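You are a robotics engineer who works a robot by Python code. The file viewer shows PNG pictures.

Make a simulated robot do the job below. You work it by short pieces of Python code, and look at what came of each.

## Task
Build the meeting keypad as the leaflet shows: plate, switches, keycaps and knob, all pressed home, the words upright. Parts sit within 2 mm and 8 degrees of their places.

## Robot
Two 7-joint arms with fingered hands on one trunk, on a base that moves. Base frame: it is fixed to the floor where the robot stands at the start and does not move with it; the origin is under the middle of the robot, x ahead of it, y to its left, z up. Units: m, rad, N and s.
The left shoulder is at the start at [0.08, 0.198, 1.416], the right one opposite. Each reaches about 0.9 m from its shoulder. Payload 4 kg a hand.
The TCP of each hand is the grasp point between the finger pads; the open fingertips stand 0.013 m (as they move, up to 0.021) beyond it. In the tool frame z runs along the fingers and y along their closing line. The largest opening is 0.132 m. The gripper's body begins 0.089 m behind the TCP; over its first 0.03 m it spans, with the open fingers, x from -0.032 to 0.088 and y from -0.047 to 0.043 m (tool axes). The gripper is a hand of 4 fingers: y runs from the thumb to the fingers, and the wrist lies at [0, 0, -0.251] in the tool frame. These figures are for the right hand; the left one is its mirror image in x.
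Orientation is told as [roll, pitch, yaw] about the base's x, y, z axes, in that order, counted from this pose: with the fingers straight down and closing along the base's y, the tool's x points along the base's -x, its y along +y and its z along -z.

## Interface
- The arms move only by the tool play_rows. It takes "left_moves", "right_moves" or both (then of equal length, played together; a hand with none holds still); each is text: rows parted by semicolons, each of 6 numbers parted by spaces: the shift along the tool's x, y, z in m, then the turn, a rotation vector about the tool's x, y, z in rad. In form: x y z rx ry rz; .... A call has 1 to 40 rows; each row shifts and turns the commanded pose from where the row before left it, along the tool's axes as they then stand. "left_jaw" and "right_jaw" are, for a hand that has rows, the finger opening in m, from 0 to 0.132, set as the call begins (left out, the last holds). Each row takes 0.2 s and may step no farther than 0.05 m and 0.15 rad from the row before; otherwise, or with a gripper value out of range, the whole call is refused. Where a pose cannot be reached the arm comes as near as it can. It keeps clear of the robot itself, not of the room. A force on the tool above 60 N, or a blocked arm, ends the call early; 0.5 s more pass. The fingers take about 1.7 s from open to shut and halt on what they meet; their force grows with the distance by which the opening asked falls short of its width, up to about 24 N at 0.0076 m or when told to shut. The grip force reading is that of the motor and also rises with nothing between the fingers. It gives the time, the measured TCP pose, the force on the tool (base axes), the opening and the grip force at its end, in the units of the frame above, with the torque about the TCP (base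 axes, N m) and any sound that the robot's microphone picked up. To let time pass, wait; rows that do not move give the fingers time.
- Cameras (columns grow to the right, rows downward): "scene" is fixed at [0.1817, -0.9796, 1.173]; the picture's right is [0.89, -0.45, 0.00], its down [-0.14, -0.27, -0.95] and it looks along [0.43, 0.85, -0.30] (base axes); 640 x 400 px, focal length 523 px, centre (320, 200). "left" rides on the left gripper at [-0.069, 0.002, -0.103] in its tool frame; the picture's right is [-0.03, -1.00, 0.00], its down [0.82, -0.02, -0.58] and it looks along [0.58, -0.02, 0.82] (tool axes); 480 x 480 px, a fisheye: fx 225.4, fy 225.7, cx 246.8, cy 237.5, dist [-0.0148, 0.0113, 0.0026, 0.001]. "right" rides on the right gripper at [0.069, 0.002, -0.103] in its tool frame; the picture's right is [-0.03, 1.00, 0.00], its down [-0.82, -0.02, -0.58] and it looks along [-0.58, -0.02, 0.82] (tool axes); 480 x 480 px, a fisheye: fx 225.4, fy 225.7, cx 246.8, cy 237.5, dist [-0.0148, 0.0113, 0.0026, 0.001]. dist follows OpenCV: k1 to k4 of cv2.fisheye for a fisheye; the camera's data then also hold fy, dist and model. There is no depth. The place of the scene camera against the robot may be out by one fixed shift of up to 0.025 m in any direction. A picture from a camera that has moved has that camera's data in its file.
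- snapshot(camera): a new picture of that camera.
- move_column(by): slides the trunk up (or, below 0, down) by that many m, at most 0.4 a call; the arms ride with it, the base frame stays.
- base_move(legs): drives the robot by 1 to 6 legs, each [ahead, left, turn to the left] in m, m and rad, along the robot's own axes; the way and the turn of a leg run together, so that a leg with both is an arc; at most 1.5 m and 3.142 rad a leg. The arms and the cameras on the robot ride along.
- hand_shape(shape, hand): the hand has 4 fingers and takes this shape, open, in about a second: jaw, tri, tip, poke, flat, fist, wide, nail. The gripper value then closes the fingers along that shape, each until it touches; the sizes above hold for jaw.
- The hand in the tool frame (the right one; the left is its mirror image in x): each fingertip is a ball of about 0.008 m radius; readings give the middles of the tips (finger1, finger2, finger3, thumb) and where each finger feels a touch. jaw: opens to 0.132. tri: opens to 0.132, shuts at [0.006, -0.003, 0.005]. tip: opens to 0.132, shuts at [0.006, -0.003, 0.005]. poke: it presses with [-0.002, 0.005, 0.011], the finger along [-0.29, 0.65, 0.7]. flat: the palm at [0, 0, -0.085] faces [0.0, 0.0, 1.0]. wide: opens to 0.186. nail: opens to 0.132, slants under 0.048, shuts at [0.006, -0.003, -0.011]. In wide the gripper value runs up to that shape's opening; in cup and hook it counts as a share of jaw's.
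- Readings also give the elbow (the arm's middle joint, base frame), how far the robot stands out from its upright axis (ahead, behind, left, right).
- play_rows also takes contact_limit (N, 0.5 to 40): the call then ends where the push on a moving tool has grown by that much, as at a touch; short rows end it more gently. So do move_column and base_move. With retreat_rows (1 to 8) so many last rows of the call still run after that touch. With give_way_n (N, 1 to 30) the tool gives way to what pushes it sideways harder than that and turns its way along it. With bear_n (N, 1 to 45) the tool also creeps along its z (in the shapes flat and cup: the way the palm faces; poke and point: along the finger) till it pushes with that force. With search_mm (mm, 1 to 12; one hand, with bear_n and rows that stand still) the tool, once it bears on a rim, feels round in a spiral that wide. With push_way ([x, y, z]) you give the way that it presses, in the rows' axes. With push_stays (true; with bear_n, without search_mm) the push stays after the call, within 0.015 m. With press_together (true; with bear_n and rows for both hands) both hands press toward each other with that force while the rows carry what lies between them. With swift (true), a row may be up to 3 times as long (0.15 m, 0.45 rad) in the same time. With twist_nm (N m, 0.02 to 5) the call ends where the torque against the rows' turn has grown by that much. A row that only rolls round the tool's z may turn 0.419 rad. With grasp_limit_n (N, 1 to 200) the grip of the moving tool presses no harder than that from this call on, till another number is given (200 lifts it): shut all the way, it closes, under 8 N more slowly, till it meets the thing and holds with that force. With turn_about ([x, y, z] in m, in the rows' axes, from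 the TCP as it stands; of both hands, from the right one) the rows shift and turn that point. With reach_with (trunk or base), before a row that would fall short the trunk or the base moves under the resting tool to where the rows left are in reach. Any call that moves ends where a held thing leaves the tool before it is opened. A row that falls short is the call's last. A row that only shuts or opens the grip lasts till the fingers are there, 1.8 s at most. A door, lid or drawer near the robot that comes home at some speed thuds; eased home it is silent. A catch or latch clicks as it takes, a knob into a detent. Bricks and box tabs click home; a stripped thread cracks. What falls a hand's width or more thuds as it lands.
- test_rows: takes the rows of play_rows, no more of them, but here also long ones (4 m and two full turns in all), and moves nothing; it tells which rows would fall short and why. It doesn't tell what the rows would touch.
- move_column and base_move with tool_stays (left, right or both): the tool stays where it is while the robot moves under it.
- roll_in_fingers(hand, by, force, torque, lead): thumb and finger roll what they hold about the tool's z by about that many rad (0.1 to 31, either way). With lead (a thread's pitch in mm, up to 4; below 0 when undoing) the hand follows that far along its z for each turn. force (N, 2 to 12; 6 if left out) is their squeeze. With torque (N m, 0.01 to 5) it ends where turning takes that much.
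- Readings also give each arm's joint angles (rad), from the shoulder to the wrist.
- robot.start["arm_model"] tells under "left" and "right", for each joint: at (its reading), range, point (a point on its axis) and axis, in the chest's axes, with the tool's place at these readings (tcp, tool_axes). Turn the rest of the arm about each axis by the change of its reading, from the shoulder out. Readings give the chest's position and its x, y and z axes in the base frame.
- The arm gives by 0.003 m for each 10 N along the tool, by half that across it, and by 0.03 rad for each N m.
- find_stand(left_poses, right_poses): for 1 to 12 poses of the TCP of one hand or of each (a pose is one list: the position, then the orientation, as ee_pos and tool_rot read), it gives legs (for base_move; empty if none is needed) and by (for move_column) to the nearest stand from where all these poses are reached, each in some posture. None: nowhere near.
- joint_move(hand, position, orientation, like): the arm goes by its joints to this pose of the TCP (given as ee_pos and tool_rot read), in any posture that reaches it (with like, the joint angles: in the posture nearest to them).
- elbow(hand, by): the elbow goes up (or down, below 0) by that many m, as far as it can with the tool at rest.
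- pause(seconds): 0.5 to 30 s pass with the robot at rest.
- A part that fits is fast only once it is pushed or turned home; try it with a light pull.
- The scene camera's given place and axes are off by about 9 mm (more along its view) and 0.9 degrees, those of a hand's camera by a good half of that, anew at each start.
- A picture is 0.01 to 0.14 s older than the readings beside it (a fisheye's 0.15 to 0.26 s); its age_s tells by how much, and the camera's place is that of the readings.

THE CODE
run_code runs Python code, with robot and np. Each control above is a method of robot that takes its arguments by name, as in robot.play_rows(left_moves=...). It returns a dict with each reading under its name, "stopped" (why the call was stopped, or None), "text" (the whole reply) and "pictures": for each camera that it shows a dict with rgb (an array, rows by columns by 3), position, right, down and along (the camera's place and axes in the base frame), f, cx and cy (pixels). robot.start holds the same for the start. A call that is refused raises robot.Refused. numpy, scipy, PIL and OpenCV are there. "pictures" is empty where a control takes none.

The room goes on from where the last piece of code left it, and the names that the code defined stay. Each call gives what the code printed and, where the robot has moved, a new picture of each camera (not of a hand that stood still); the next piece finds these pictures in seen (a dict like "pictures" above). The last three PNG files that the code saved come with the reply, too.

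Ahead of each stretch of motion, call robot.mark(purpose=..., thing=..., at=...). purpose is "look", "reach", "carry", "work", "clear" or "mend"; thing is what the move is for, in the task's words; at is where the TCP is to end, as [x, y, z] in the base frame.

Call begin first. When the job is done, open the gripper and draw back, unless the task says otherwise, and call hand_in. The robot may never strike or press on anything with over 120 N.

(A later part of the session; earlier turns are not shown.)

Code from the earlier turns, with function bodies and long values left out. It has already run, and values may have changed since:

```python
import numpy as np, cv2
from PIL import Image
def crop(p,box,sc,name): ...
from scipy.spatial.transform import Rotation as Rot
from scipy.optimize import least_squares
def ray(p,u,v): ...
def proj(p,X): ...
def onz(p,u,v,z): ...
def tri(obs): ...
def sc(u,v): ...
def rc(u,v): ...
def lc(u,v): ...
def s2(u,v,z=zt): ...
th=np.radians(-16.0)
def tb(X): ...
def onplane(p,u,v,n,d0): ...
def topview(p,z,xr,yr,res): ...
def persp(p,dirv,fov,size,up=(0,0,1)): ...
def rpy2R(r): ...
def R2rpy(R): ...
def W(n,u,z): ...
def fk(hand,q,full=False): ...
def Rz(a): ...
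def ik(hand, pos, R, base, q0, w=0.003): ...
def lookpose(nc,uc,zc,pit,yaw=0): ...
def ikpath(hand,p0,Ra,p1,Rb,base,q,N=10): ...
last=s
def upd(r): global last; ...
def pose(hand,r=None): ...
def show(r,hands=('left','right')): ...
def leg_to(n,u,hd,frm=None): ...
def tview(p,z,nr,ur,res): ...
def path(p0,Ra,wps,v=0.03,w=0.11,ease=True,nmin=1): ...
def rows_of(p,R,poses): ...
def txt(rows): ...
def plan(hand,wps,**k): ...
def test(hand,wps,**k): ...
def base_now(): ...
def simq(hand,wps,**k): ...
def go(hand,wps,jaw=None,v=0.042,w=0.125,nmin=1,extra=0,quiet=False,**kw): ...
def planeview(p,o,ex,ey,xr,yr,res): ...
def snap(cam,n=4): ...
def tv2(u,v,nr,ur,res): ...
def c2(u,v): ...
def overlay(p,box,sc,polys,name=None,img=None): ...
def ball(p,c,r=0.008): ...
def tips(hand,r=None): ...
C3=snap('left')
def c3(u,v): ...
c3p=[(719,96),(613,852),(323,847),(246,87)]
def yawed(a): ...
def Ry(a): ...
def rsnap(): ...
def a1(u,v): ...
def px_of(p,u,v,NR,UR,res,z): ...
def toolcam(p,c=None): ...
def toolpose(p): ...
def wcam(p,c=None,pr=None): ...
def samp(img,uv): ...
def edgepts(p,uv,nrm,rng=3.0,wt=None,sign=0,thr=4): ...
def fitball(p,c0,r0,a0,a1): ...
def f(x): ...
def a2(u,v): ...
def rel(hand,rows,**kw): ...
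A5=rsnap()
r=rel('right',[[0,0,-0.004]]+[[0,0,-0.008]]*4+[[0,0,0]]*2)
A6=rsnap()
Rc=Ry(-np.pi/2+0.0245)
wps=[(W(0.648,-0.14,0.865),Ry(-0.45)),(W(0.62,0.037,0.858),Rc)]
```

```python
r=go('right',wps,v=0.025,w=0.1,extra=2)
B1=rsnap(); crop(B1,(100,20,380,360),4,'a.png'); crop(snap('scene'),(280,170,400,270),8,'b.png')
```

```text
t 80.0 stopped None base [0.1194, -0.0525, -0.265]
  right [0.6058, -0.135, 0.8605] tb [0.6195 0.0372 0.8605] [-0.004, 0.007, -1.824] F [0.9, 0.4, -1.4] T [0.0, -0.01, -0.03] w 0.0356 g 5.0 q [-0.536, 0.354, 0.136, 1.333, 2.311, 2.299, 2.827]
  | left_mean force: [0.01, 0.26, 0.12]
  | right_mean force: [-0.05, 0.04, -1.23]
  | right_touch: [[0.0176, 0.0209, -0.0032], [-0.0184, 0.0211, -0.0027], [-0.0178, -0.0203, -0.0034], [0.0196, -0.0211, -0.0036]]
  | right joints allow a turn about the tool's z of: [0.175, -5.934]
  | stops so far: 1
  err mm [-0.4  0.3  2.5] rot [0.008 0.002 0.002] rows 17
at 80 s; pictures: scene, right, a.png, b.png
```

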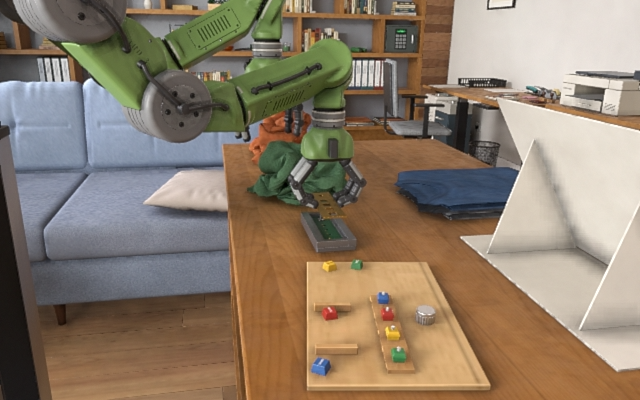

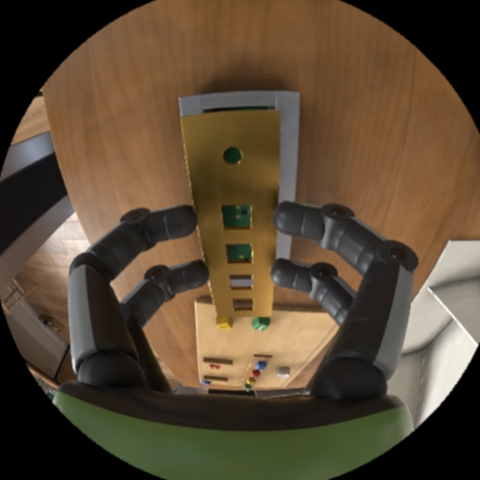

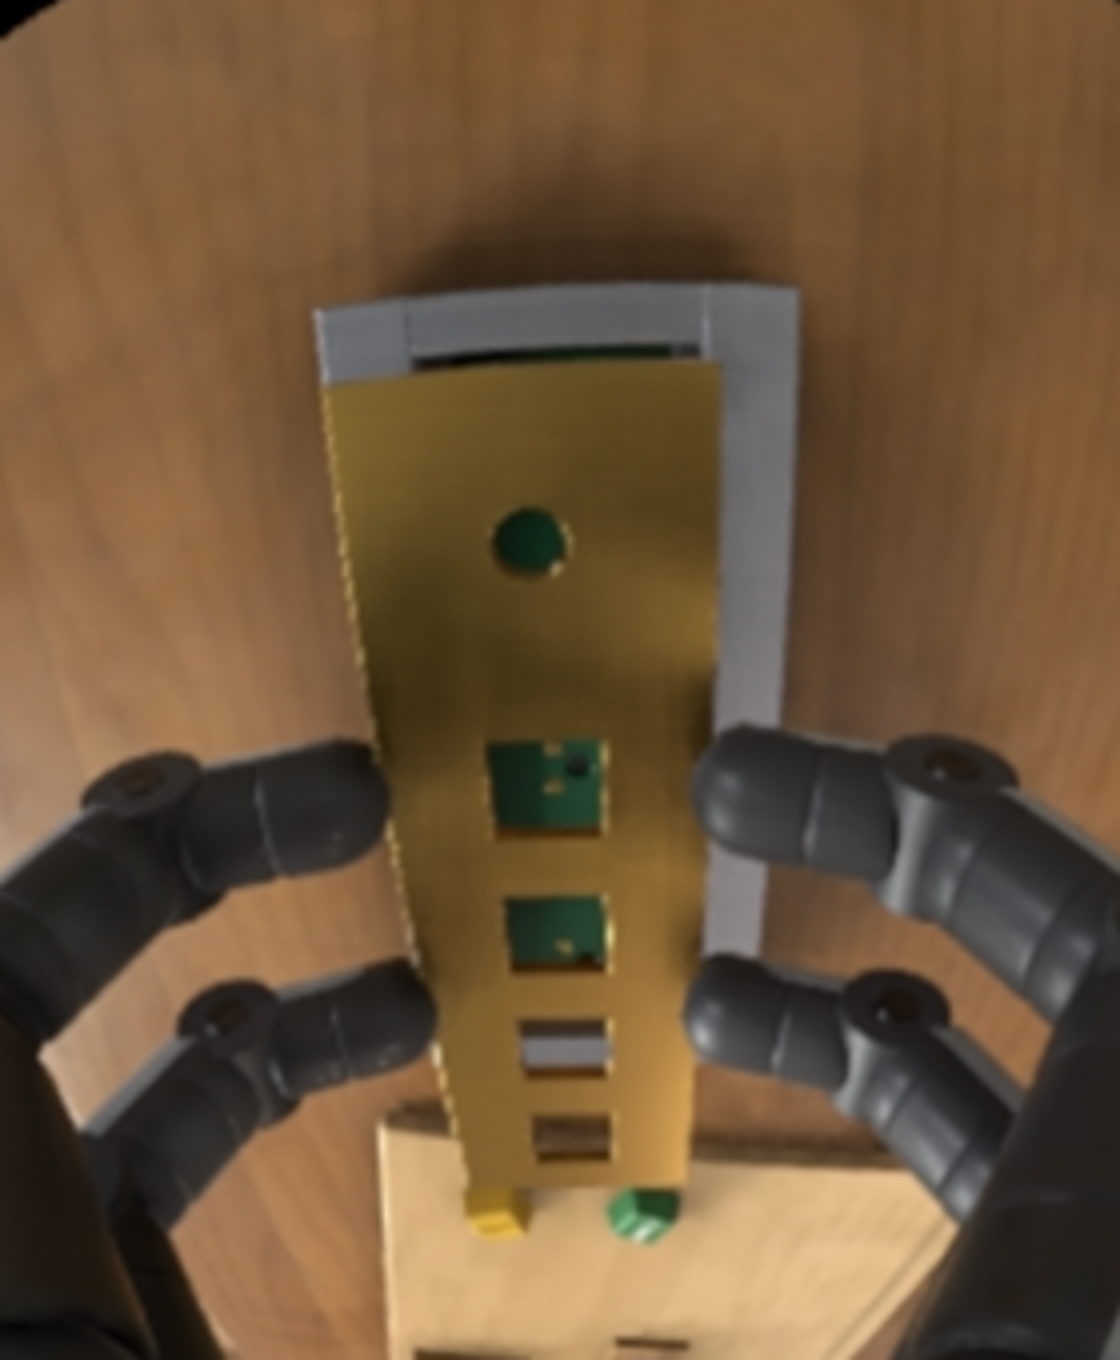

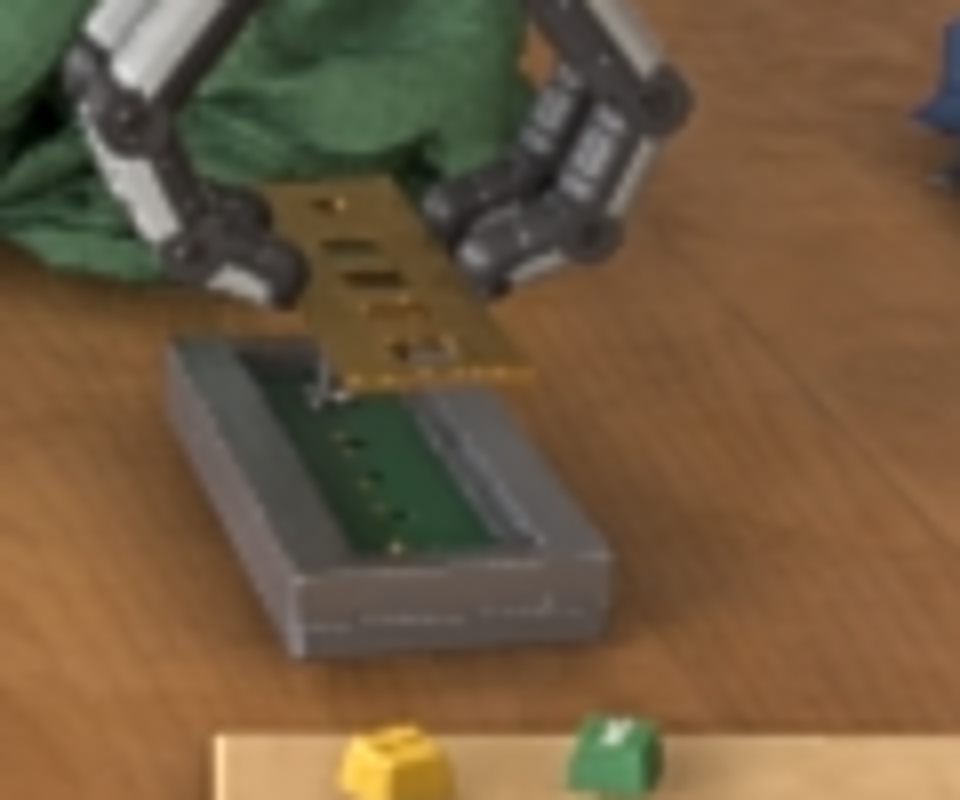

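```python
def seg(a,b,n=10,t0=0.08,t1=0.92):
    a=np.array(a,float); b=np.array(b,float); t=np.linspace(t0,t1,n)[:,None]; return a+(b-a)*t, np.repeat((b-a)[None]/np.linalg.norm(b-a),n,0)
def arc(c,r,a0=0,a1=360,n=16):
    t=np.radians(np.linspace(a0,a1,n,endpoint=False)); return np.array(c)+r*np.stack([np.cos(t),np.sin(t),0*t],1), np.stack([-np.sin(t),np.cos(t),0*t],1)
def xf(es,p,R): return [(P@R.T+p,T@R.T) for P,T in es]
def edgefit(model,x0,sig,rngs=(3,2,1.5),extra=None,thr=5,es=0.3,verbose=True):
    """model(d)-> list of (picture, [(points,tangents),..]); x0 dict; sig dict of prior sigmas (free params)"""
    ks=list(sig); x=np.array([x0[k] for k in ks],float); xp=x.copy(); sg=np.array([sig[k] for k in ks])
    def D(x): d=dict(x0); d.update(zip(ks,x)); return d
    for rng in rngs:
        M=[]
        for p,ess in model(D(x)):
            P=np.vstack([e[0] for e in ess]); T=np.vstack([e[1] for e in ess]); uv=proj(p,P); t=proj(p,P+T*1e-4)-uv; t/=np.linalg.norm(t,axis=1)[:,None]; n=t[:,::-1]*[1,-1]
            e,st=edgepts(p,uv,n,rng,thr=thr); M.append((e,n,st>0))
        def f(y):
            x=xp+y*sg; d=D(x); out=[]
            for (p,ess),(e,n,ok) in zip(model(d),M):
                out.append((((proj(p,np.vstack([q[0] for q in ess]))-e)*n).sum(1)/es)[ok])
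            r=np.concatenate(out); r=np.sign(r)*np.sqrt(2*np.log1p(r*r/2))
            return np.r_[r,y,extra(d) if extra else []]
        o=least_squares(f,(x-xp)/sg); x=xp+o.x*sg
    d=D(x); cov=np.linalg.inv(o.jac.T@o.jac); sd=dict(zip(ks,np.sqrt(np.diag(cov))*sg))
    if verbose:
        nres=sum(m[2].sum() for m in M); print('n',nres,'of',sum(len(m[2]) for m in M),'rms px %.2f'%(es*np.sqrt(np.mean(o.fun[:nres]**2))),' '.join('%s=%.2f(%.2f)'%(k,d[k]*1e3,sd[k]*1e3) for k in ks))
    return d
def showfit(model,d,i,box,sc,name):
    p,ess=model(d)[i]; return overlay(p,box,sc,[[q] for e in ess for q in e[0]],name)
def pose6(d,k): return np.array([d[k+'x'],d[k+'y'],d[k+'z']]),Rz(d[k+'a'])@Rot.from_rotvec([d.get(k+'r',0),d.get(k+'p',0),0]).as_matrix()
def rect(L,Wd,z=0,n=(12,6),c=(0,0)):
    a,b=L/2,Wd/2; o=np.array([c[0],c[1],z])
    return dict(pY=seg(o+[-a,b,0],o+[a,b,0],n[0]),mY=seg(o+[-a,-b,0],o+[a,-b,0],n[0]),pX=seg(o+[a,-b,0],o+[a,b,0],n[1],.15,.85),mX=seg(o+[-a,-b,0],o+[-a,b,0],n[1],.15,.85))
# case in the left camera's near picture (case X toward the knob)
def m_case(d):
    o=rect(d['L'],d['W'],n=(24,10)); i=rect(d['Li'],d['Wi'],n=(24,8))
    return [(C3,xf(list(o.values())+list(i.values()),*pose6(d,'c')))]
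c0=W(0.9438,0.7024,0.828)
d0=dict(L=.160,W=.072,Li=.139,Wi=.043,cx=c0[0],cy=c0[1],cz=.826,ca=th+np.pi/2+.031,cr=0,cp=0)
# start from the clicked corners
def f(x):
    d=dict(d0,cx=x[0],cy=x[1],cz=x[2],ca=x[3],L=x[4],cr=x[5],cp=x[6]); p,R=pose6(d,'c'); P=np.array([[1,-1,0],[-1,-1,0],[-1,1,0],[1,1,0]])*[d['L']/2,.036,0]
    return (proj(C3,P@R.T+p)-np.array([c3(*b)[1:] for b in c3p])).ravel()
o=least_squares(f,[c0[0],c0[1],.826,d0['ca'],.16,0,0]); print(o.x,o.fun); d0.update(zip(['cx','cy','cz','ca','L','cr','cp'],o.x)); d0['Li']=d0['L']-.02
dC=edgefit(m_case,d0,dict(L=.01,Li=.01,Wi=.005,cx=.01,cy=.01,cz=.01,ca=.05,cr=.05,cp=.05),rngs=(2,1.5,1.2))
pc,Rc_=pose6(dC,'c')
Image.fromarray(planeview(C3,pc,Rc_[:,0],-Rc_[:,1],(-.09,.09),(-.045,.045),.000125)).save('b.png')
showfit(m_case,dC,0,(150,50,350,340),4,'a.png')
def m_plate_edges(d):
    o=rect(d['Lp'],d['Wp'],n=(24,8)); es=[o['pX'],o['mX']]
    for k in ('pY','mY'):
        P,T=o[k]; m=(P[:,0]>.028)|(np.abs(P[:,0]+.004)<.004)|(P[:,0]<-.045); es.append((P[m],T[m]))
    for j in range(4):
        h=rect(d['H'],d['H'],n=(3,4),c=(d['s0']+j*d['pitch'],0)); es+=[h['pX']]
    es.append(arc([d['kx'],0,0],d['kr'],-100,100,10))
    return es
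def m_plate(d):
    p,R=pose6(d,'p'); R=R@np.diag([1,-1,-1])
    return [(toolcam(v),xf(m_plate_edges(d),p,R)) for v in PV]
PV=[A6,B1]
dP=edgefit(m_plate,dict(Lp=.137,Wp=.042,H=.0145,s0=-.052,pitch=.0235,kx=.049,kr=.004,px=-.0035,py=0,pz=-.004,pa=0,pr=0,pp=0),dict(Lp=.005,H=.002,s0=.003,pitch=.001,kx=.003,kr=.001,px=.003,py=.002,pz=.003,pa=.02,pr=.01,pp=.01),rngs=(4,3,2,1.5))
showfit(m_plate,dP,1,(150,80,330,340),5,'c.png');
```

```text
[ 1.1014  0.4122  0.8253  1.3261  0.1603 -0.0115  0.0058] [-0.0143  0.0321  0.0138  0.0199  0.0147 -0.0194 -0.0131 -0.0326]
n 132 of 132 rms px 0.18 L=159.34(0.23) Li=140.54(0.23) Wi=42.91(0.06) cx=1101.08(0.05) cy=412.71(0.12) cz=825.78(0.08) ca=1320.20(0.53) cr=-17.52(3.66) cp=3.95(1.80)
Traceback (most recent call last):
  File "code40", line 60, in <module>
    dP=edgefit(m_plate,dict(Lp=.137,Wp=.042,H=.0145,s0=-.052,pitch=.0235,kx=.049,kr=.004,px=-.0035,py=0,pz=-.004,pa=0,pr=0,pp=0),dict(Lp=.005,H=.002,s0=.003,pitch=.001,kx=.003,kr=.001,px=.003,py=.002,pz=.003,pa=.02,pr=.01,pp=.01),rngs=(4,3,2,1.5))
  File "code40", line 22, in edgefit
    o=least_squares(f,(x-xp)/sg); x=xp+o.x*sg
  File "code40", line 19, in f
    out.append((((proj(p,np.vstack([q[0] for q in ess]))-e)*n).sum(1)/es)[ok])
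                  ~~~~~~~~~~~~~~~~~~~~~~~~~~~~~~~~~~~~~~^~
ValueError: operands could not be broadcast together with shapes (66,2) (64,2)
at 80 s; pictures: b.png, a.png
```

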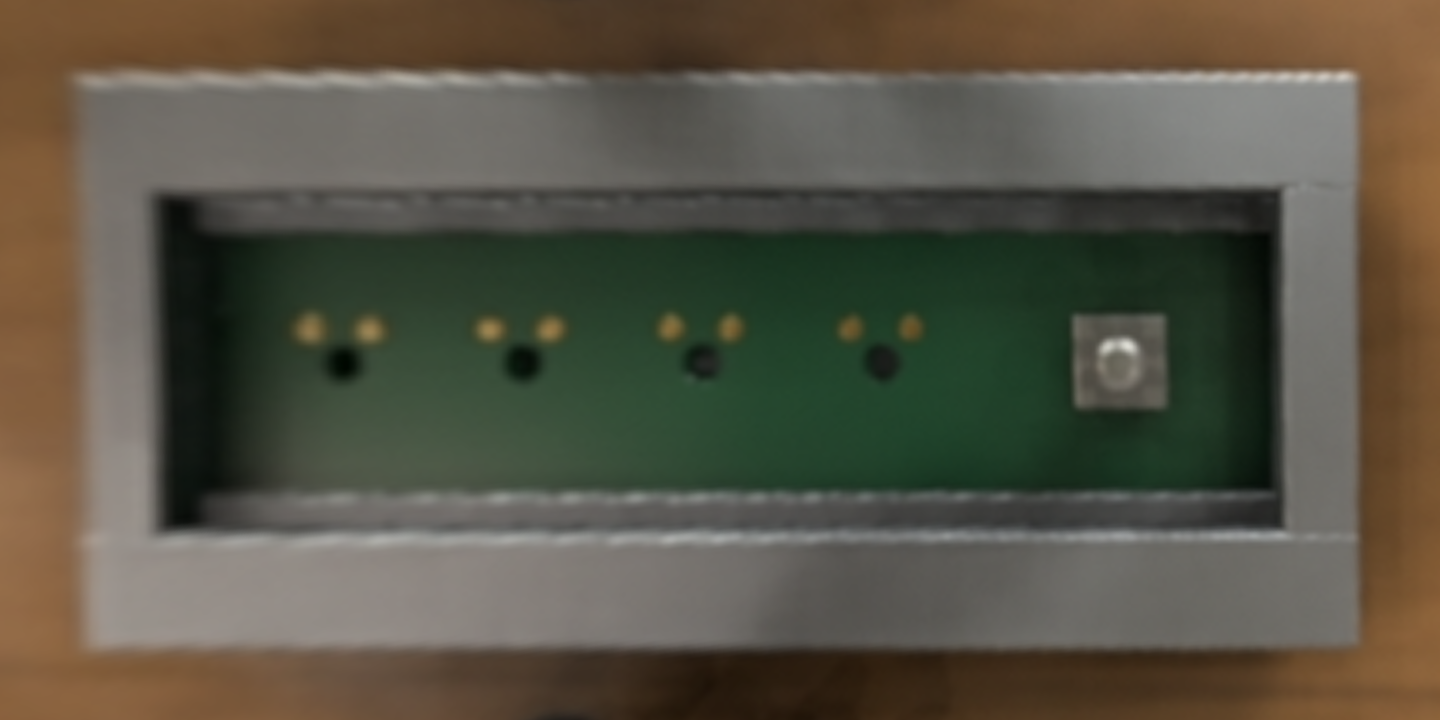

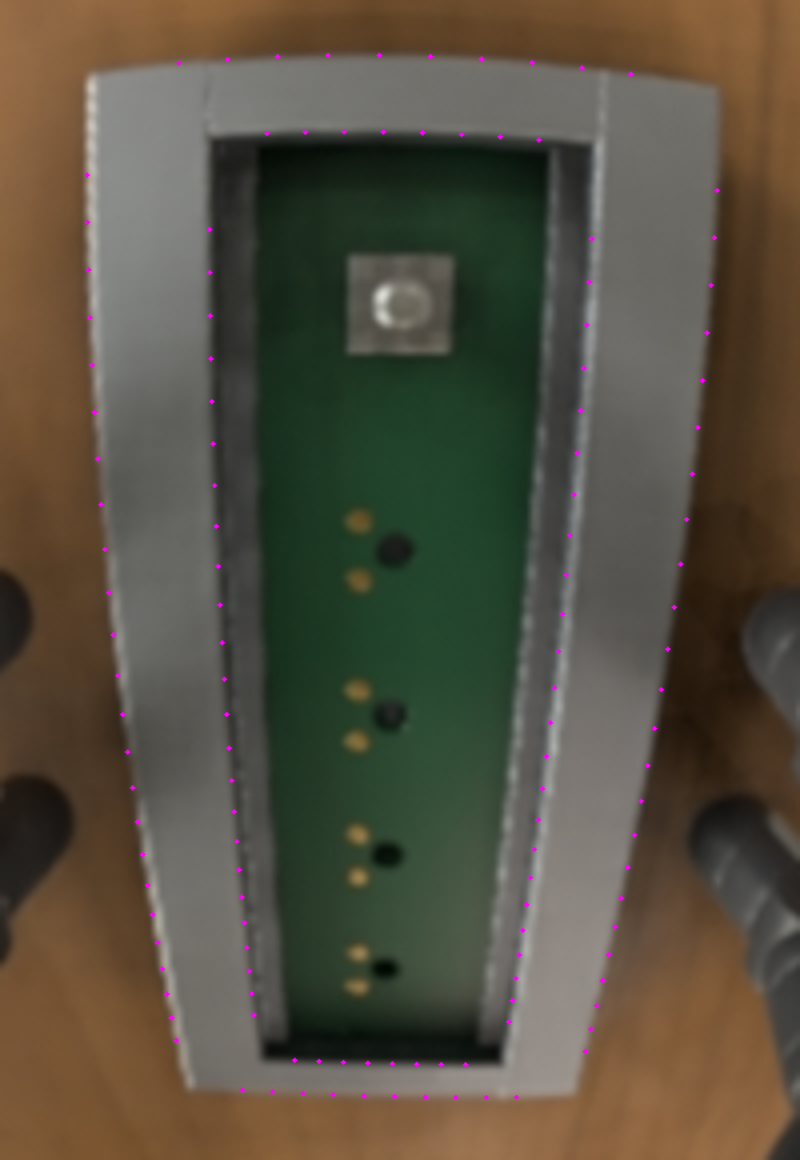

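```python
def m_plate_edges(d):
    o=rect(d['Lp'],d['Wp'],n=(24,8)); es=[o['pX'],o['mX']]; xs=np.linspace(-.84,.84,24)*.069; m=(xs>.03)|(np.abs(xs+.004)<.004)|(xs<-.045)
    for k in ('pY','mY'):
        P,T=o[k]; es.append((P[m],T[m]))
    for j in range(4):
        h=rect(d['H'],d['H'],n=(3,4),c=(d['s0']+j*d['pitch'],0)); es+=[h['pX'],h['pY'],h['mY']]
    es.append(arc([d['kx'],0,0],d['kr'],-100,100,10))
    return es
PV=[A6,B1]
dP=edgefit(m_plate,dict(Lp=.139,Wp=.042,H=.0145,s0=-.053,pitch=.0238,kx=.050,kr=.004,px=-.0045,py=0,pz=-.0035,pa=0,pr=0,pp=0),dict(Lp=.005,H=.002,s0=.003,pitch=.001,kx=.003,kr=.001,px=.003,py=.002,pz=.003,pa=.02,pr=.01,pp=.01),rngs=(4,3,2,1.5))
showfit(m_plate,dP,1,(150,80,330,340),5,'c.png')
# case in the tool frame of B1
def m_caseB(d):
    o=rect(d['L'],d['W'],n=(24,10)); i=rect(d['Li'],d['Wi'],n=(24,8)); p,R=pose6(d,'c'); R=R@np.diag([1,-1,-1])
    es=[o['pX'],i['pX'],seg([.078,-.036,0],[.022,-.036,0],10),seg([-.015,-.036,0],[-.05,-.036,0],6),seg([.079,.036,0],[.066,.036,0],3)]
    return [(toolcam(B1),xf(es,p,R))]
def b1(u,v): return (100+u/4-.5,20+v/4-.5)
for z in (.028,.032,.036): print([onz(toolcam(B1),*b1(*b),z) for b in [(316,312),(798,288),(764,950)]])
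P,R=toolpose(B1); print(P,R[:,2],R.T@[0,0,-1])
```

```text
n 172 of 176 rms px 0.30 Lp=139.38(0.51) H=14.03(0.08) s0=-53.58(0.15) pitch=23.85(0.10) kx=49.90(0.28) kr=4.08(0.07) px=-4.42(0.25) py=-0.48(0.03) pz=-2.14(0.17) pa=-8.08(0.58) pr=-12.72(5.14) pp=16.36(3.25)
[array([ 0.0746, -0.031 ,  0.028 ]), array([0.0754, 0.0349, 0.028 ]), array([-0.0397,  0.0367,  0.028 ])]
[array([ 0.0747, -0.0322,  0.032 ]), array([0.0755, 0.0358, 0.032 ]), array([-0.0432,  0.0377,  0.032 ])]
[array([ 0.0749, -0.0333,  0.036 ]), array([0.0757, 0.0367, 0.036 ]), array([-0.0466,  0.0386,  0.036 ])]
[ 0.6048 -0.1356  0.8608] [-0.0021  0.0059 -1.    ] [-0.0051  0.0035  1.    ]
at 80 s; pictures: c.png
```

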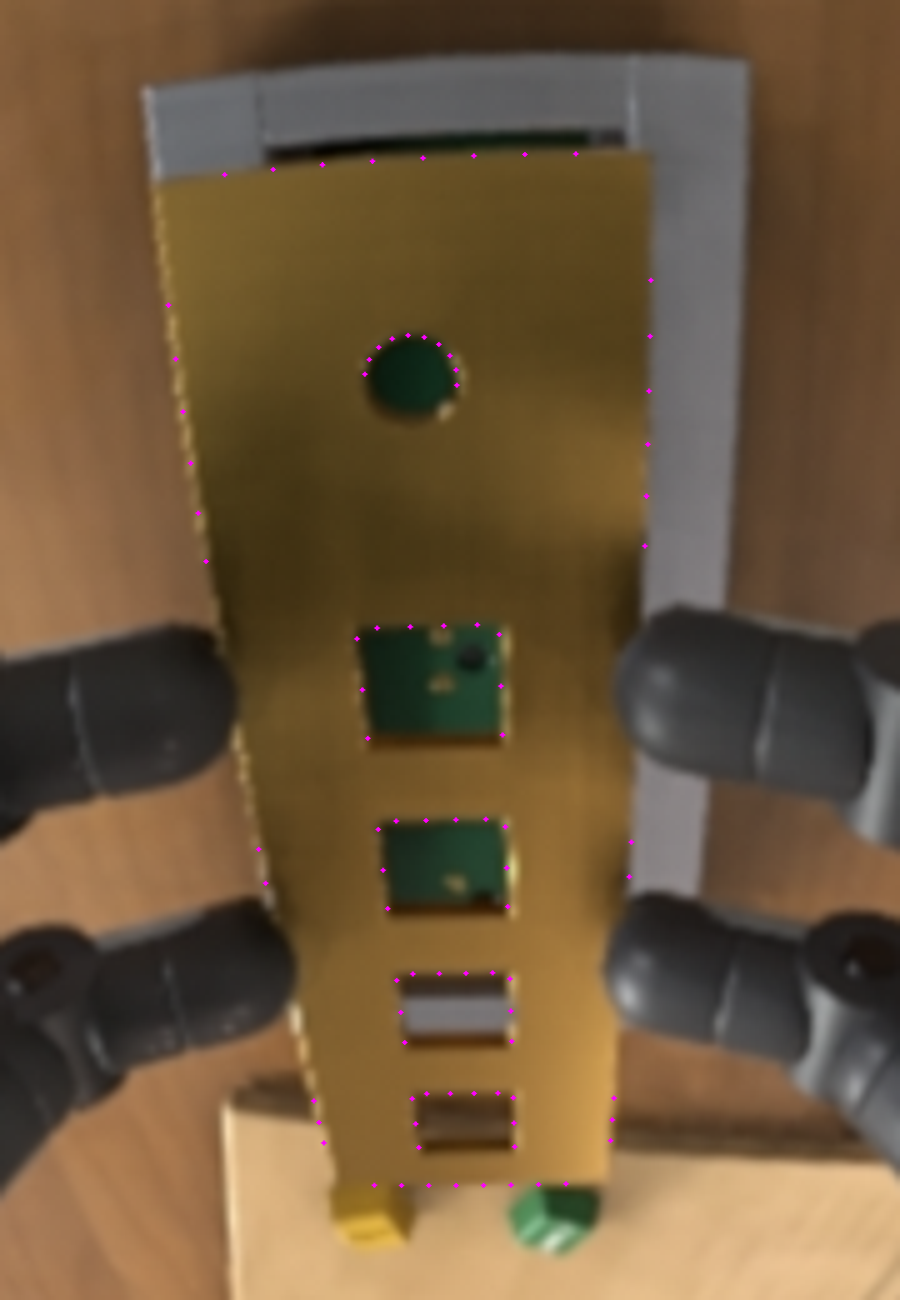

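```python
Z=[0,0,0]
r=rel('right',[[0,0.0015,0.006,-0.002,-0.003,-0.002],[0,0.0013,0.008,-0.0015,-0.002,-0.002],[0,0,0.005],Z,Z,Z])
B2=rsnap()
def m_caseB(d):
    o=rect(d['L'],d['W'],n=(24,10)); i=rect(d['Li'],d['Wi'],n=(24,8)); p,R=pose6(d,'c'); R=R@np.diag([1,-1,-1])
    es=[o['pX']]
    for sy in (-1,1): es+=[seg([.079,sy*.036,0],[.03,sy*.036,0],10),seg([-.003,sy*.036,0],[-.02,sy*.036,0],5),seg([-.058,sy*.036,0],[-.078,sy*.036,0],4)]
    return [(toolcam(CV),xf(es,p,R))]
CV=B2
dB=edgefit(m_caseB,dict(L=.1598,W=.072,Li=.141,Wi=.043,cx=-.0045,cy=0,cz=.0195,ca=-.008,cr=-.01,cp=.012),dict(cx=.003,cy=.003,cz=.004,ca=.02,cr=.005,cp=.005),rngs=(4,3,2,1.5))
showfit(m_caseB,dB,0,(140,60,340,340),5,'a.png'); print(toolpose(B2)[0])
```

```text
t 81.5 stopped None base [0.1194, -0.0525, -0.265]
  right [0.6087, -0.1357, 0.8406] tb [0.6225 0.0373 0.8406] [0.001, -0.004, -1.824] F [0.1, 0.7, -1.0] T [-0.01, 0.04, -0.03] w 0.0352 g 5.2 q [-0.539, 0.377, 0.094, 1.292, 2.363, 2.197, 2.894]
  | left_mean force: [-0.08, -0.12, 0.23]
  | right_mean force: [0.07, 0.24, -1.4]
  | right_touch: [[0.0162, 0.0205, -0.003], [-0.0189, 0.0213, -0.0027], [-0.0179, -0.0205, -0.0031], [0.0205, -0.0217, -0.0041]]
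  | right joints allow a turn about the tool's z of: [0.0, -5.934]
  | stops so far: 1
n 45 of 48 rms px 0.19 cx=-5.13(0.06) cy=-1.03(0.07) cz=20.57(0.15) ca=-3.32(0.88) cr=-10.16(5.00) cp=17.96(2.53)
[ 0.6081 -0.1344  0.8428]
at 82 s; pictures: scene, right, a.png
```

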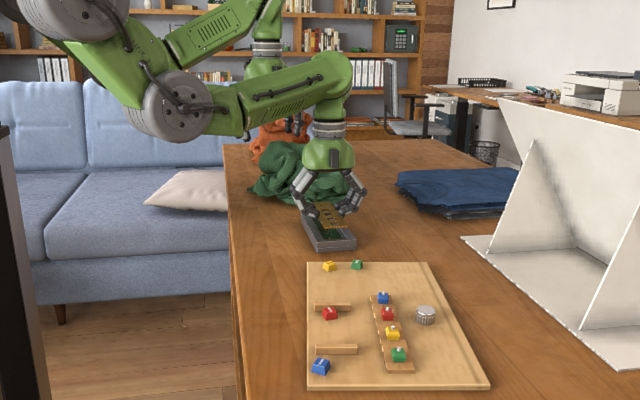

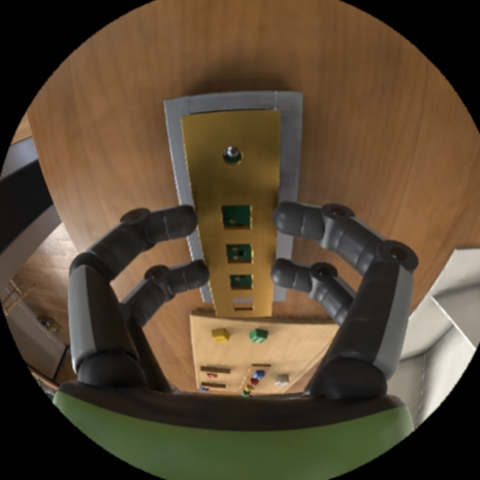

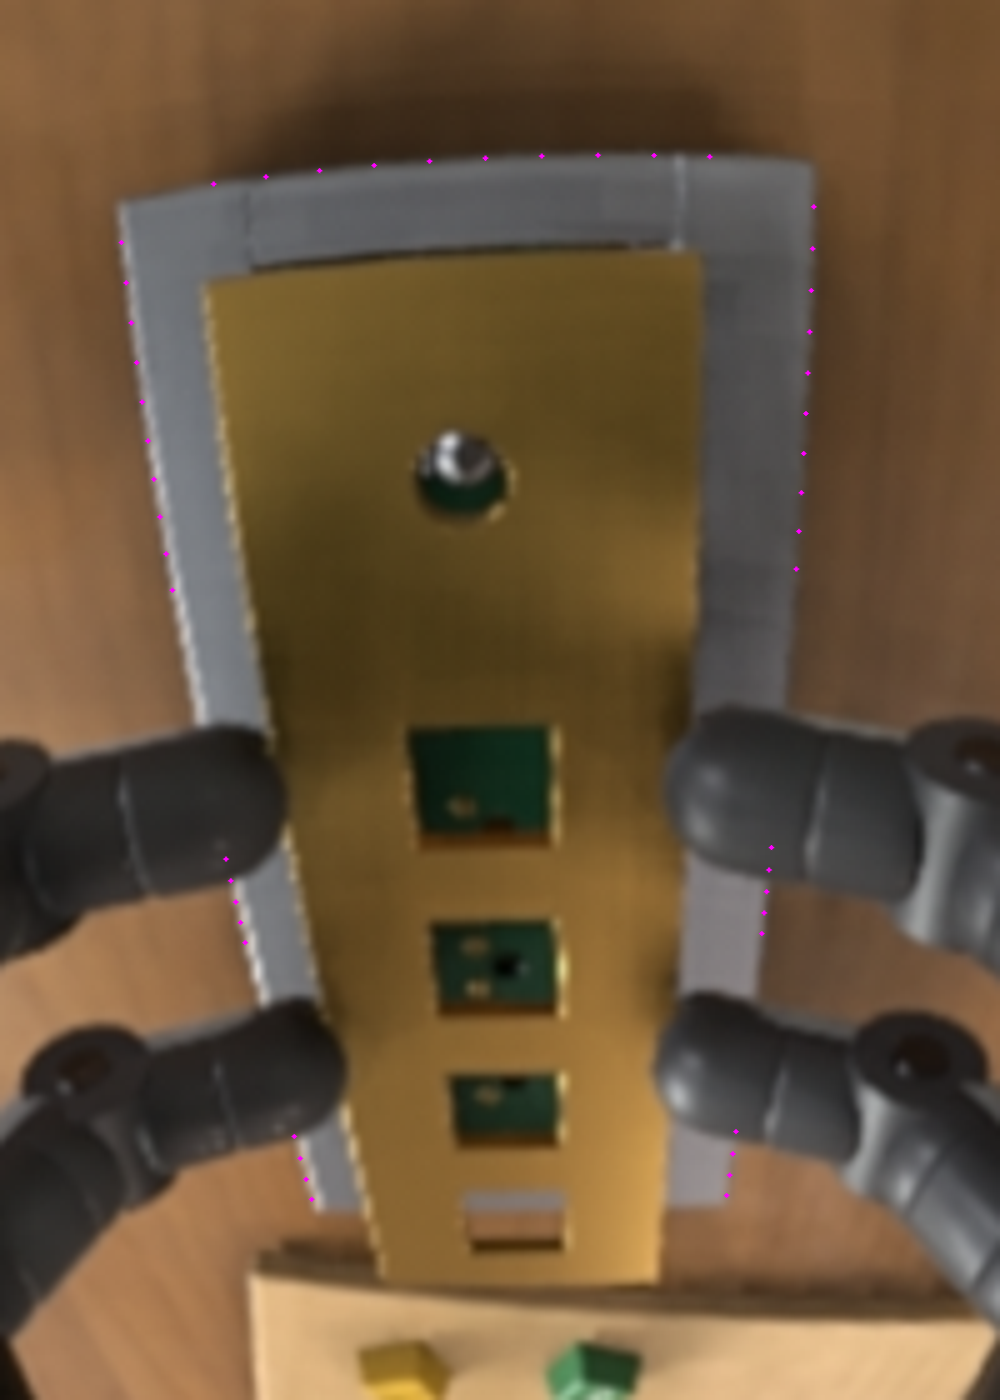

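```python
r=rel('right',[[-0.0007,-0.0006,0.003,0,0,0.003]]+[[0,0,0.004]]*3+[Z]*3,contact_limit=2)
B3=rsnap(); CV=B3
dB=edgefit(m_caseB,dict(dB,cx=-.0044,cy=-.0004,cz=.006),dict(cx=.003,cy=.003,cz=.004,ca=.02,cr=.002,cp=.003),rngs=(4,3,2,1.5))
PV=[B3]; dP3=edgefit(m_plate,dP,dict(px=.002,py=.002,pz=.002,pa=.02,pr=.002,pp=.01),rngs=(2,1.5))
showfit(m_caseB,dB,0,(130,60,340,340),5,'a.png'); print(toolpose(B3)[0])
```

```text
t 83.1 stopped None base [0.1194, -0.0525, -0.265]
  right [0.6074, -0.1358, 0.8262] tb [0.6213 0.0369 0.8262] [0.001, -0.004, -1.824] F [-0.1, -0.6, -1.2] T [0.01, -0.02, 0.03] w 0.0351 g 5.8 q [-0.539, 0.386, 0.066, 1.267, 2.403, 2.128, 2.934]
  | left_mean force: [0.01, 0.22, 0.42]
  | right_mean force: [-0.28, -0.06, -1.15]
  | right_touch: [[0.0171, 0.0213, -0.003], [-0.0189, 0.0218, -0.0022], [-0.0184, -0.0206, -0.0034], [0.0211, -0.0215, -0.0041]]
  | right joints allow a turn about the tool's z of: [0.0, -5.934]
  | stops so far: 1
n 48 of 48 rms px 0.23 cx=-4.68(0.06) cy=-1.03(0.05) cz=5.30(0.11) ca=-1.71(0.74) cr=-10.21(2.00) cp=20.68(1.74)
n 79 of 88 rms px 0.33 px=-4.32(0.06) py=-0.26(0.04) pz=-2.34(0.12) pa=-9.18(0.93) pr=-13.24(1.97) pp=19.85(2.14)
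[ 0.6083 -0.1366  0.8278]
at 83 s; pictures: scene, right, a.png
```

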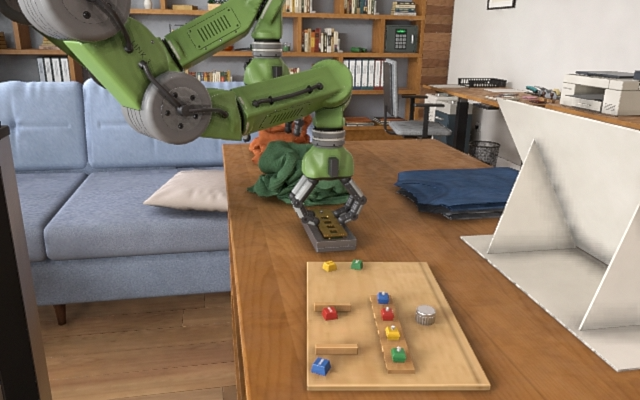

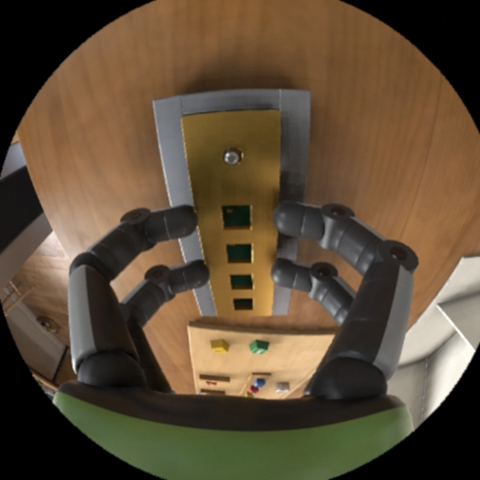

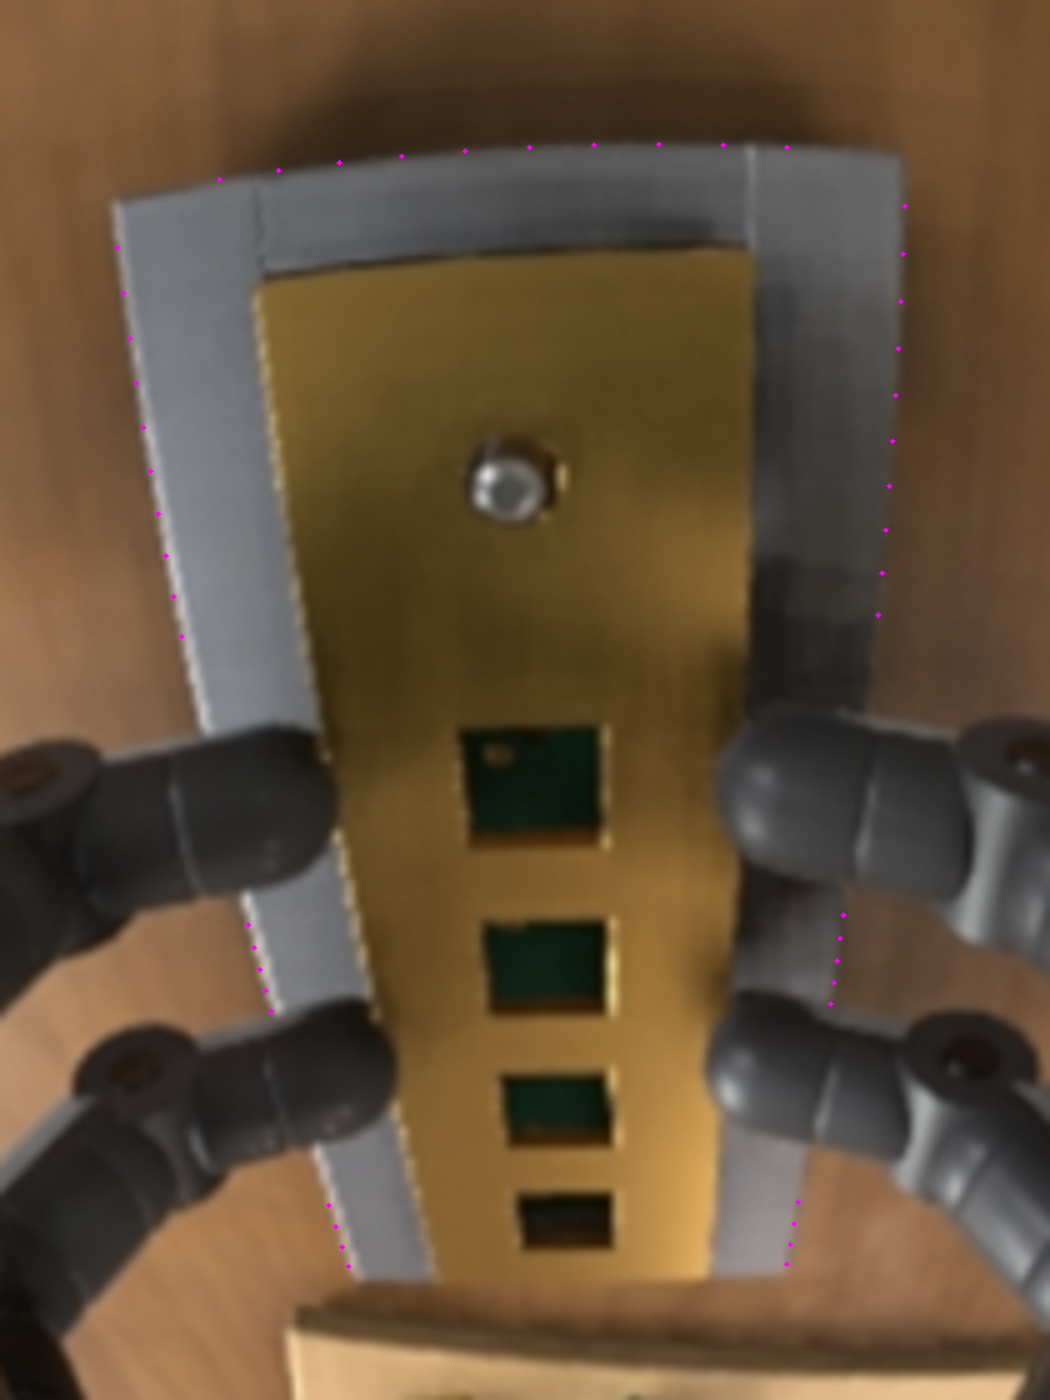

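```python
r=rel('right',[[-0.0005,-0.0009,0.0015,0,0,0.008],[0,0,0.002]]+[Z]*3,contact_limit=2)
def platecheck():
    global CV,PV,dB,dP3
    v=rsnap(); CV=v; PV=[v]
    dB=edgefit(m_caseB,dict(dB,cx=-.0044,cy=-.0004,cz=czg,cp=.019,cr=-.011),dict(cx=.003,cy=.003,cz=.004,ca=.02,cr=.001,cp=.002),rngs=(4,3,2,1.5))
    dP3=edgefit(m_plate,dict(dP3,pp=.019,pr=-.011),dict(px=.002,py=.002,pz=.002,pa=.02,pr=.001,pp=.004),rngs=(2,1.5))
    crop(v,(130,60,340,340),5,'a.png'); print(toolpose(v)[0]); return v
czg=.002; B4=platecheck()
```

```text
t 84.3 stopped None base [0.1194, -0.0525, -0.265]
  right [0.607, -0.1365, 0.8218] tb [0.6211 0.0361 0.8218] [0.0, -0.006, -1.832] F [0.4, -0.5, -0.3] T [-0.06, -0.03, 0.01] w 0.0351 g 5.2 q [-0.539, 0.387, 0.059, 1.258, 2.414, 2.11, 2.955]
  | left_mean force: [0.1, 0.0, 0.12]
  | right_mean force: [0.04, -0.05, -1.01]
  | right_touch: [[0.0172, 0.0205, -0.0022], [-0.0183, 0.0209, -0.0031], [-0.0174, -0.0211, -0.0024], [0.0209, -0.0207, -0.0047]]
  | right joints allow a turn about the tool's z of: [0.0, -5.934]
  | stops so far: 1
n 47 of 48 rms px 0.24 cx=-4.42(0.05) cy=-0.38(0.04) cz=1.09(0.10) ca=-12.53(0.76) cr=-11.02(1.00) cp=20.75(1.45)
n 84 of 88 rms px 0.31 px=-4.19(0.05) py=-0.33(0.04) pz=-2.52(0.11) pa=-10.41(0.94) pr=-11.16(0.99) pp=23.79(1.70)
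[ 0.6067 -0.136   0.8221]
at 84 s; pictures: scene, right, a.png
```

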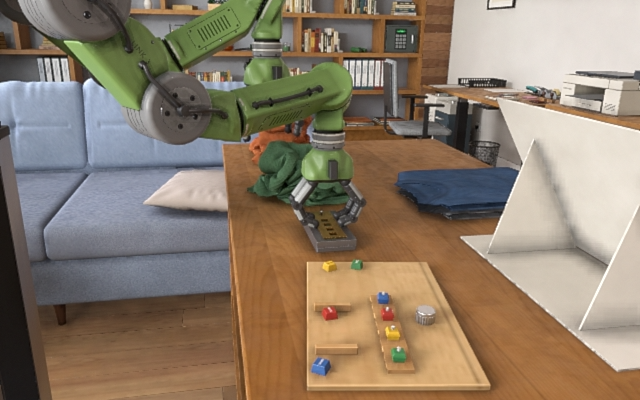

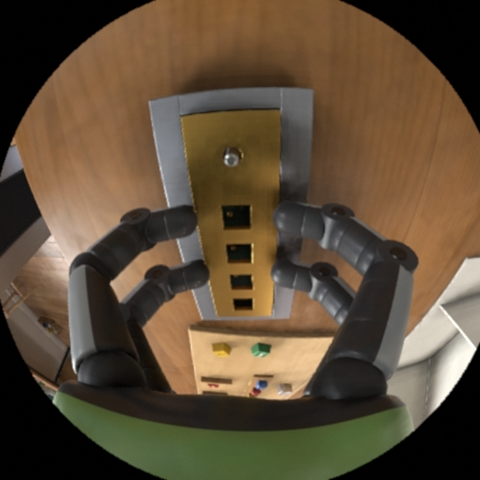

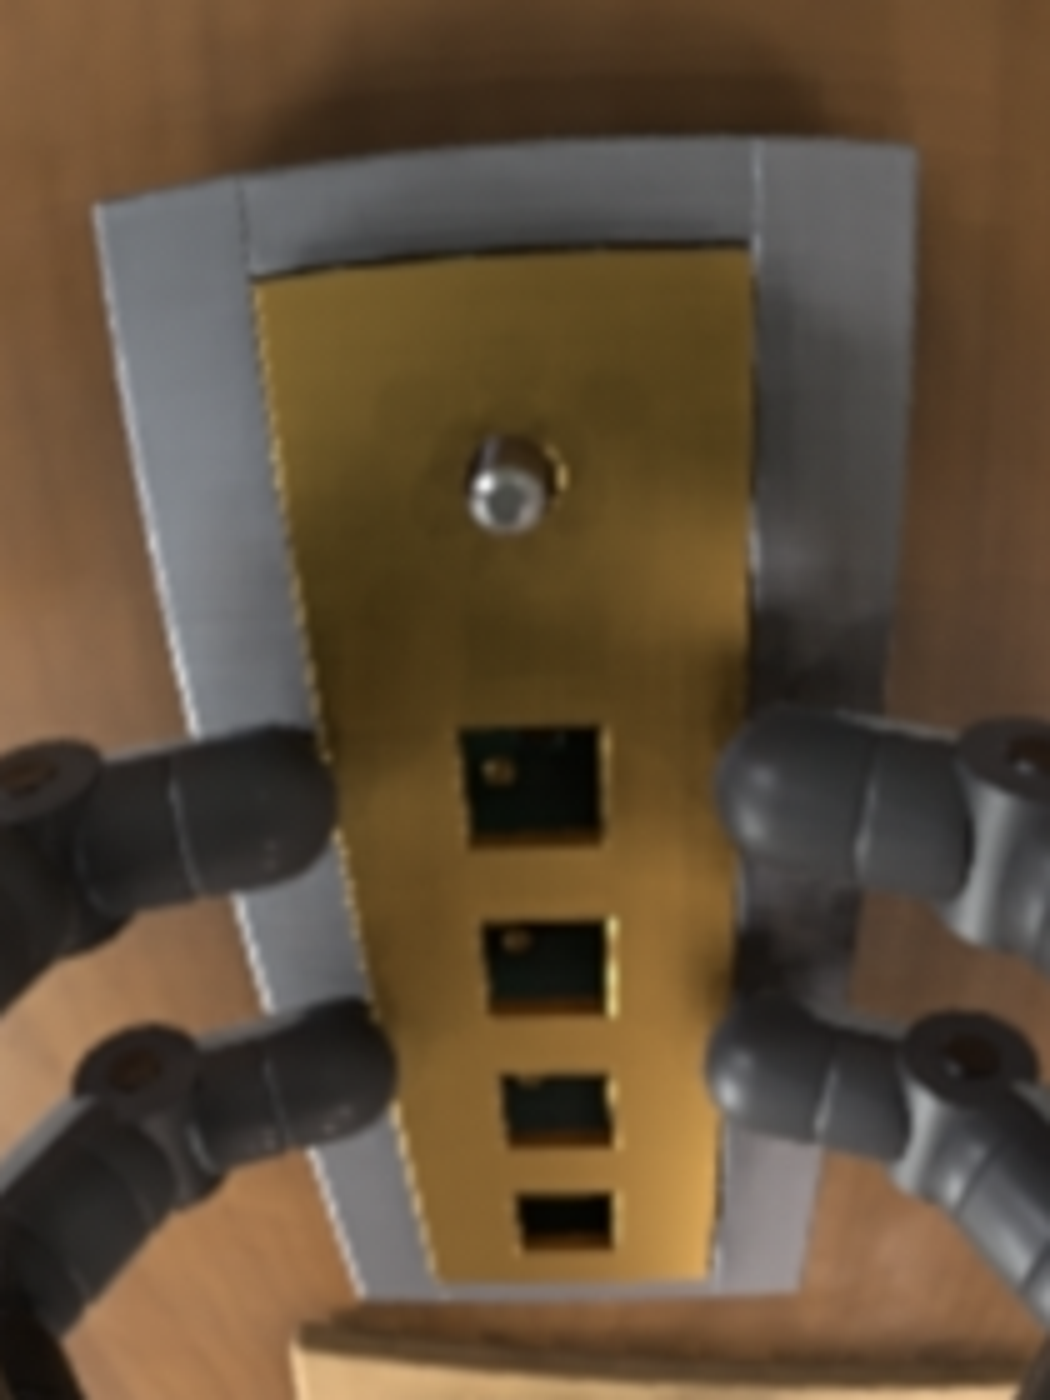

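```python
r=rel('right',[[-0.0002,0,0.001]]+[[0,0,0.001]]*6,contact_limit=2.5)
czg=-.001; B5=platecheck()
```

```text
t 85.5 stopped stopped in row 4 (right hand): the force on the tool changed by as much as was asked; the commanded pose now lies on the row's line, as far along as the tool got base [0.1194, -0.0525, -0.265]
  right [0.6075, -0.1365, 0.8197] tb [0.6216 0.0362 0.8197] [0.0, -0.006, -1.83] F [1.5, 0.2, 0.4] T [-0.01, 0.0, 0.05] w 0.0352 g 5.4 q [-0.539, 0.387, 0.058, 1.258, 2.417, 2.105, 2.955]
  | right_touch: [[0.0169, 0.021, -0.0027], [-0.0204, 0.0214, -0.0026], [-0.0169, -0.021, -0.0025], [0.0209, -0.021, -0.0041]]
  | right joints allow a turn about the tool's z of: [0.0, -5.934]
  | stops so far: 1
  | stopped in row 4 (right hand): the force on the tool changed by as much as was asked; the commanded pose now lies on the row's line, as far along as the tool got
n 48 of 48 rms px 0.24 cx=-4.16(0.05) cy=-0.39(0.04) cz=-0.58(0.10) ca=-10.84(0.73) cr=-11.02(1.00) cp=19.50(1.42)
n 77 of 88 rms px 0.38 px=-4.02(0.09) py=-0.42(0.04) pz=-2.77(0.15) pa=-10.97(1.14) pr=-11.01(0.99) pp=15.97(1.92)
[ 0.6072 -0.1363  0.8209]
at 86 s; pictures: scene, a.png
```

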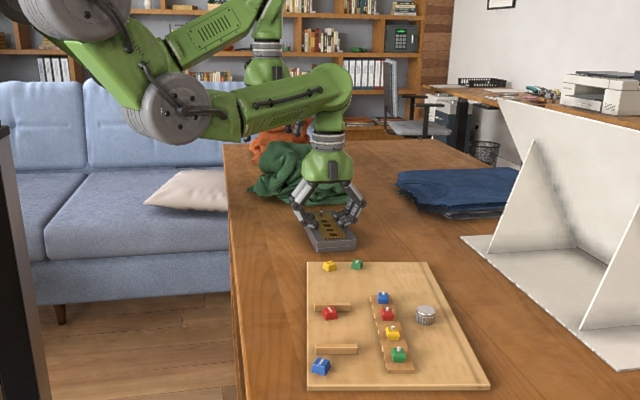

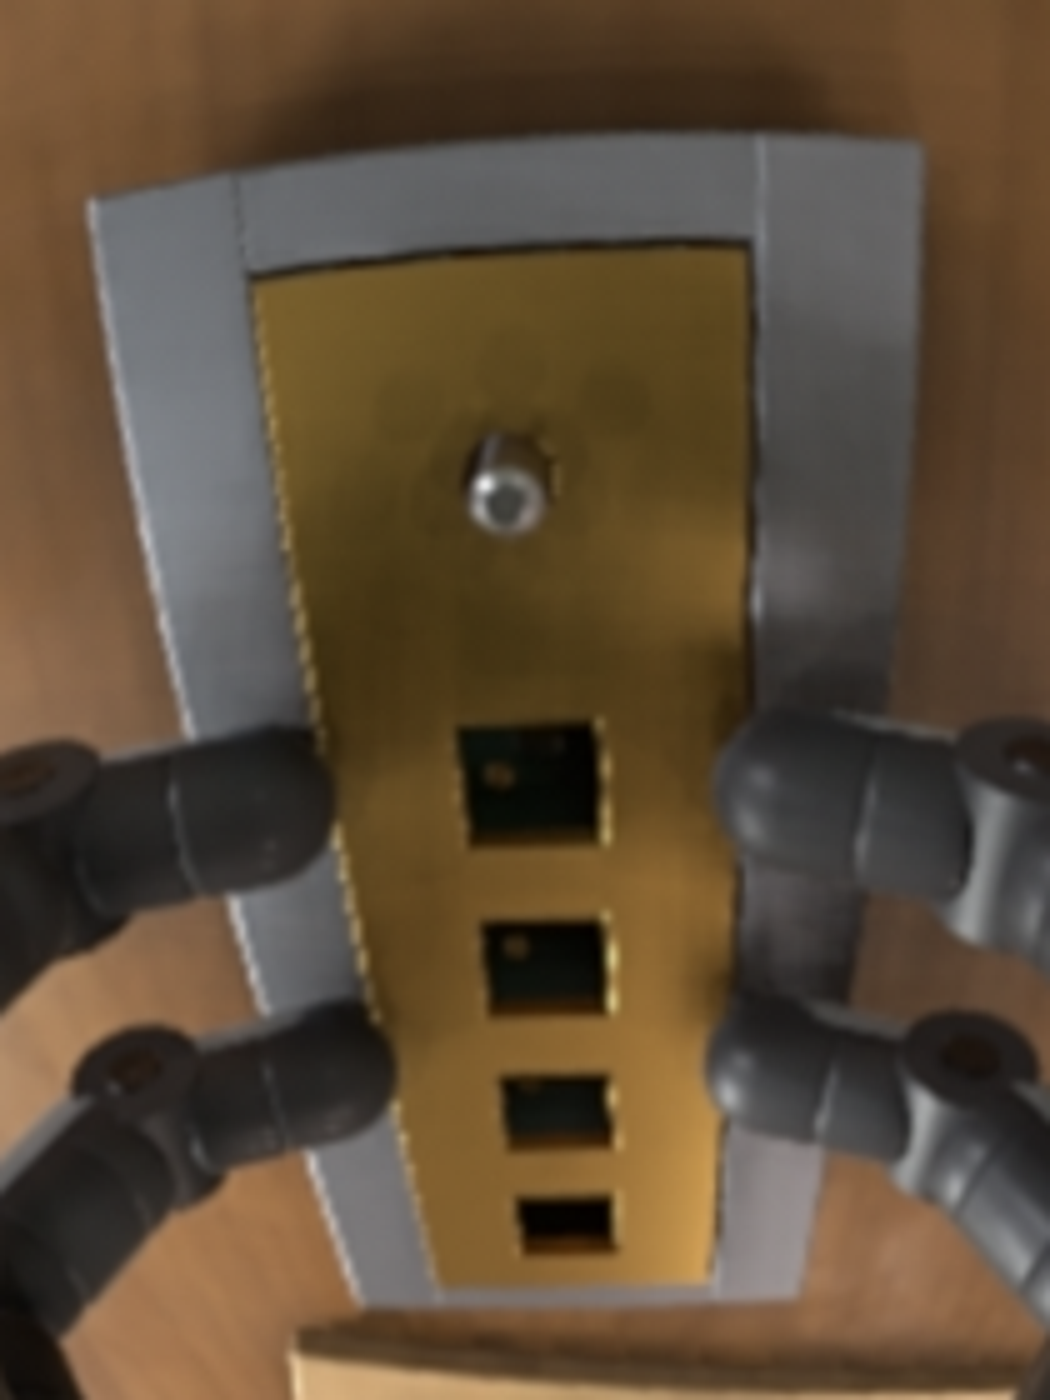

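```python
r=rel('right',[Z]*4,right_jaw=0.046)
B6=rsnap(); crop(B6,(130,60,340,340),5,'a.png'); crop(snap('scene'),(280,180,400,270),8,'b.png')
```

```text
t 87.5 stopped None base [0.1194, -0.0525, -0.265]
  right [0.6076, -0.1381, 0.8217] tb [0.6221 0.0347 0.8217] [0.002, -0.006, -1.832] F [-0.6, -0.2, 1.8] T [0.0, -0.02, -0.02] w 0.0473 g 0.0 q [-0.538, 0.387, 0.058, 1.258, 2.417, 2.103, 2.955]
  | left_mean force: [0.06, 0.27, -0.23]
  | right_mean force: [0.19, 0.05, 0.37]
  | right_touch: [[0.022, 0.0275, -0.0022], [-0.0153, 0.0277, -0.002], [-0.0156, -0.0268, -0.001], -]
  | right joints allow a turn about the tool's z of: [0.0, -5.934]
  | stops so far: 1
at 88 s; pictures: scene, right, a.png, b.png
```

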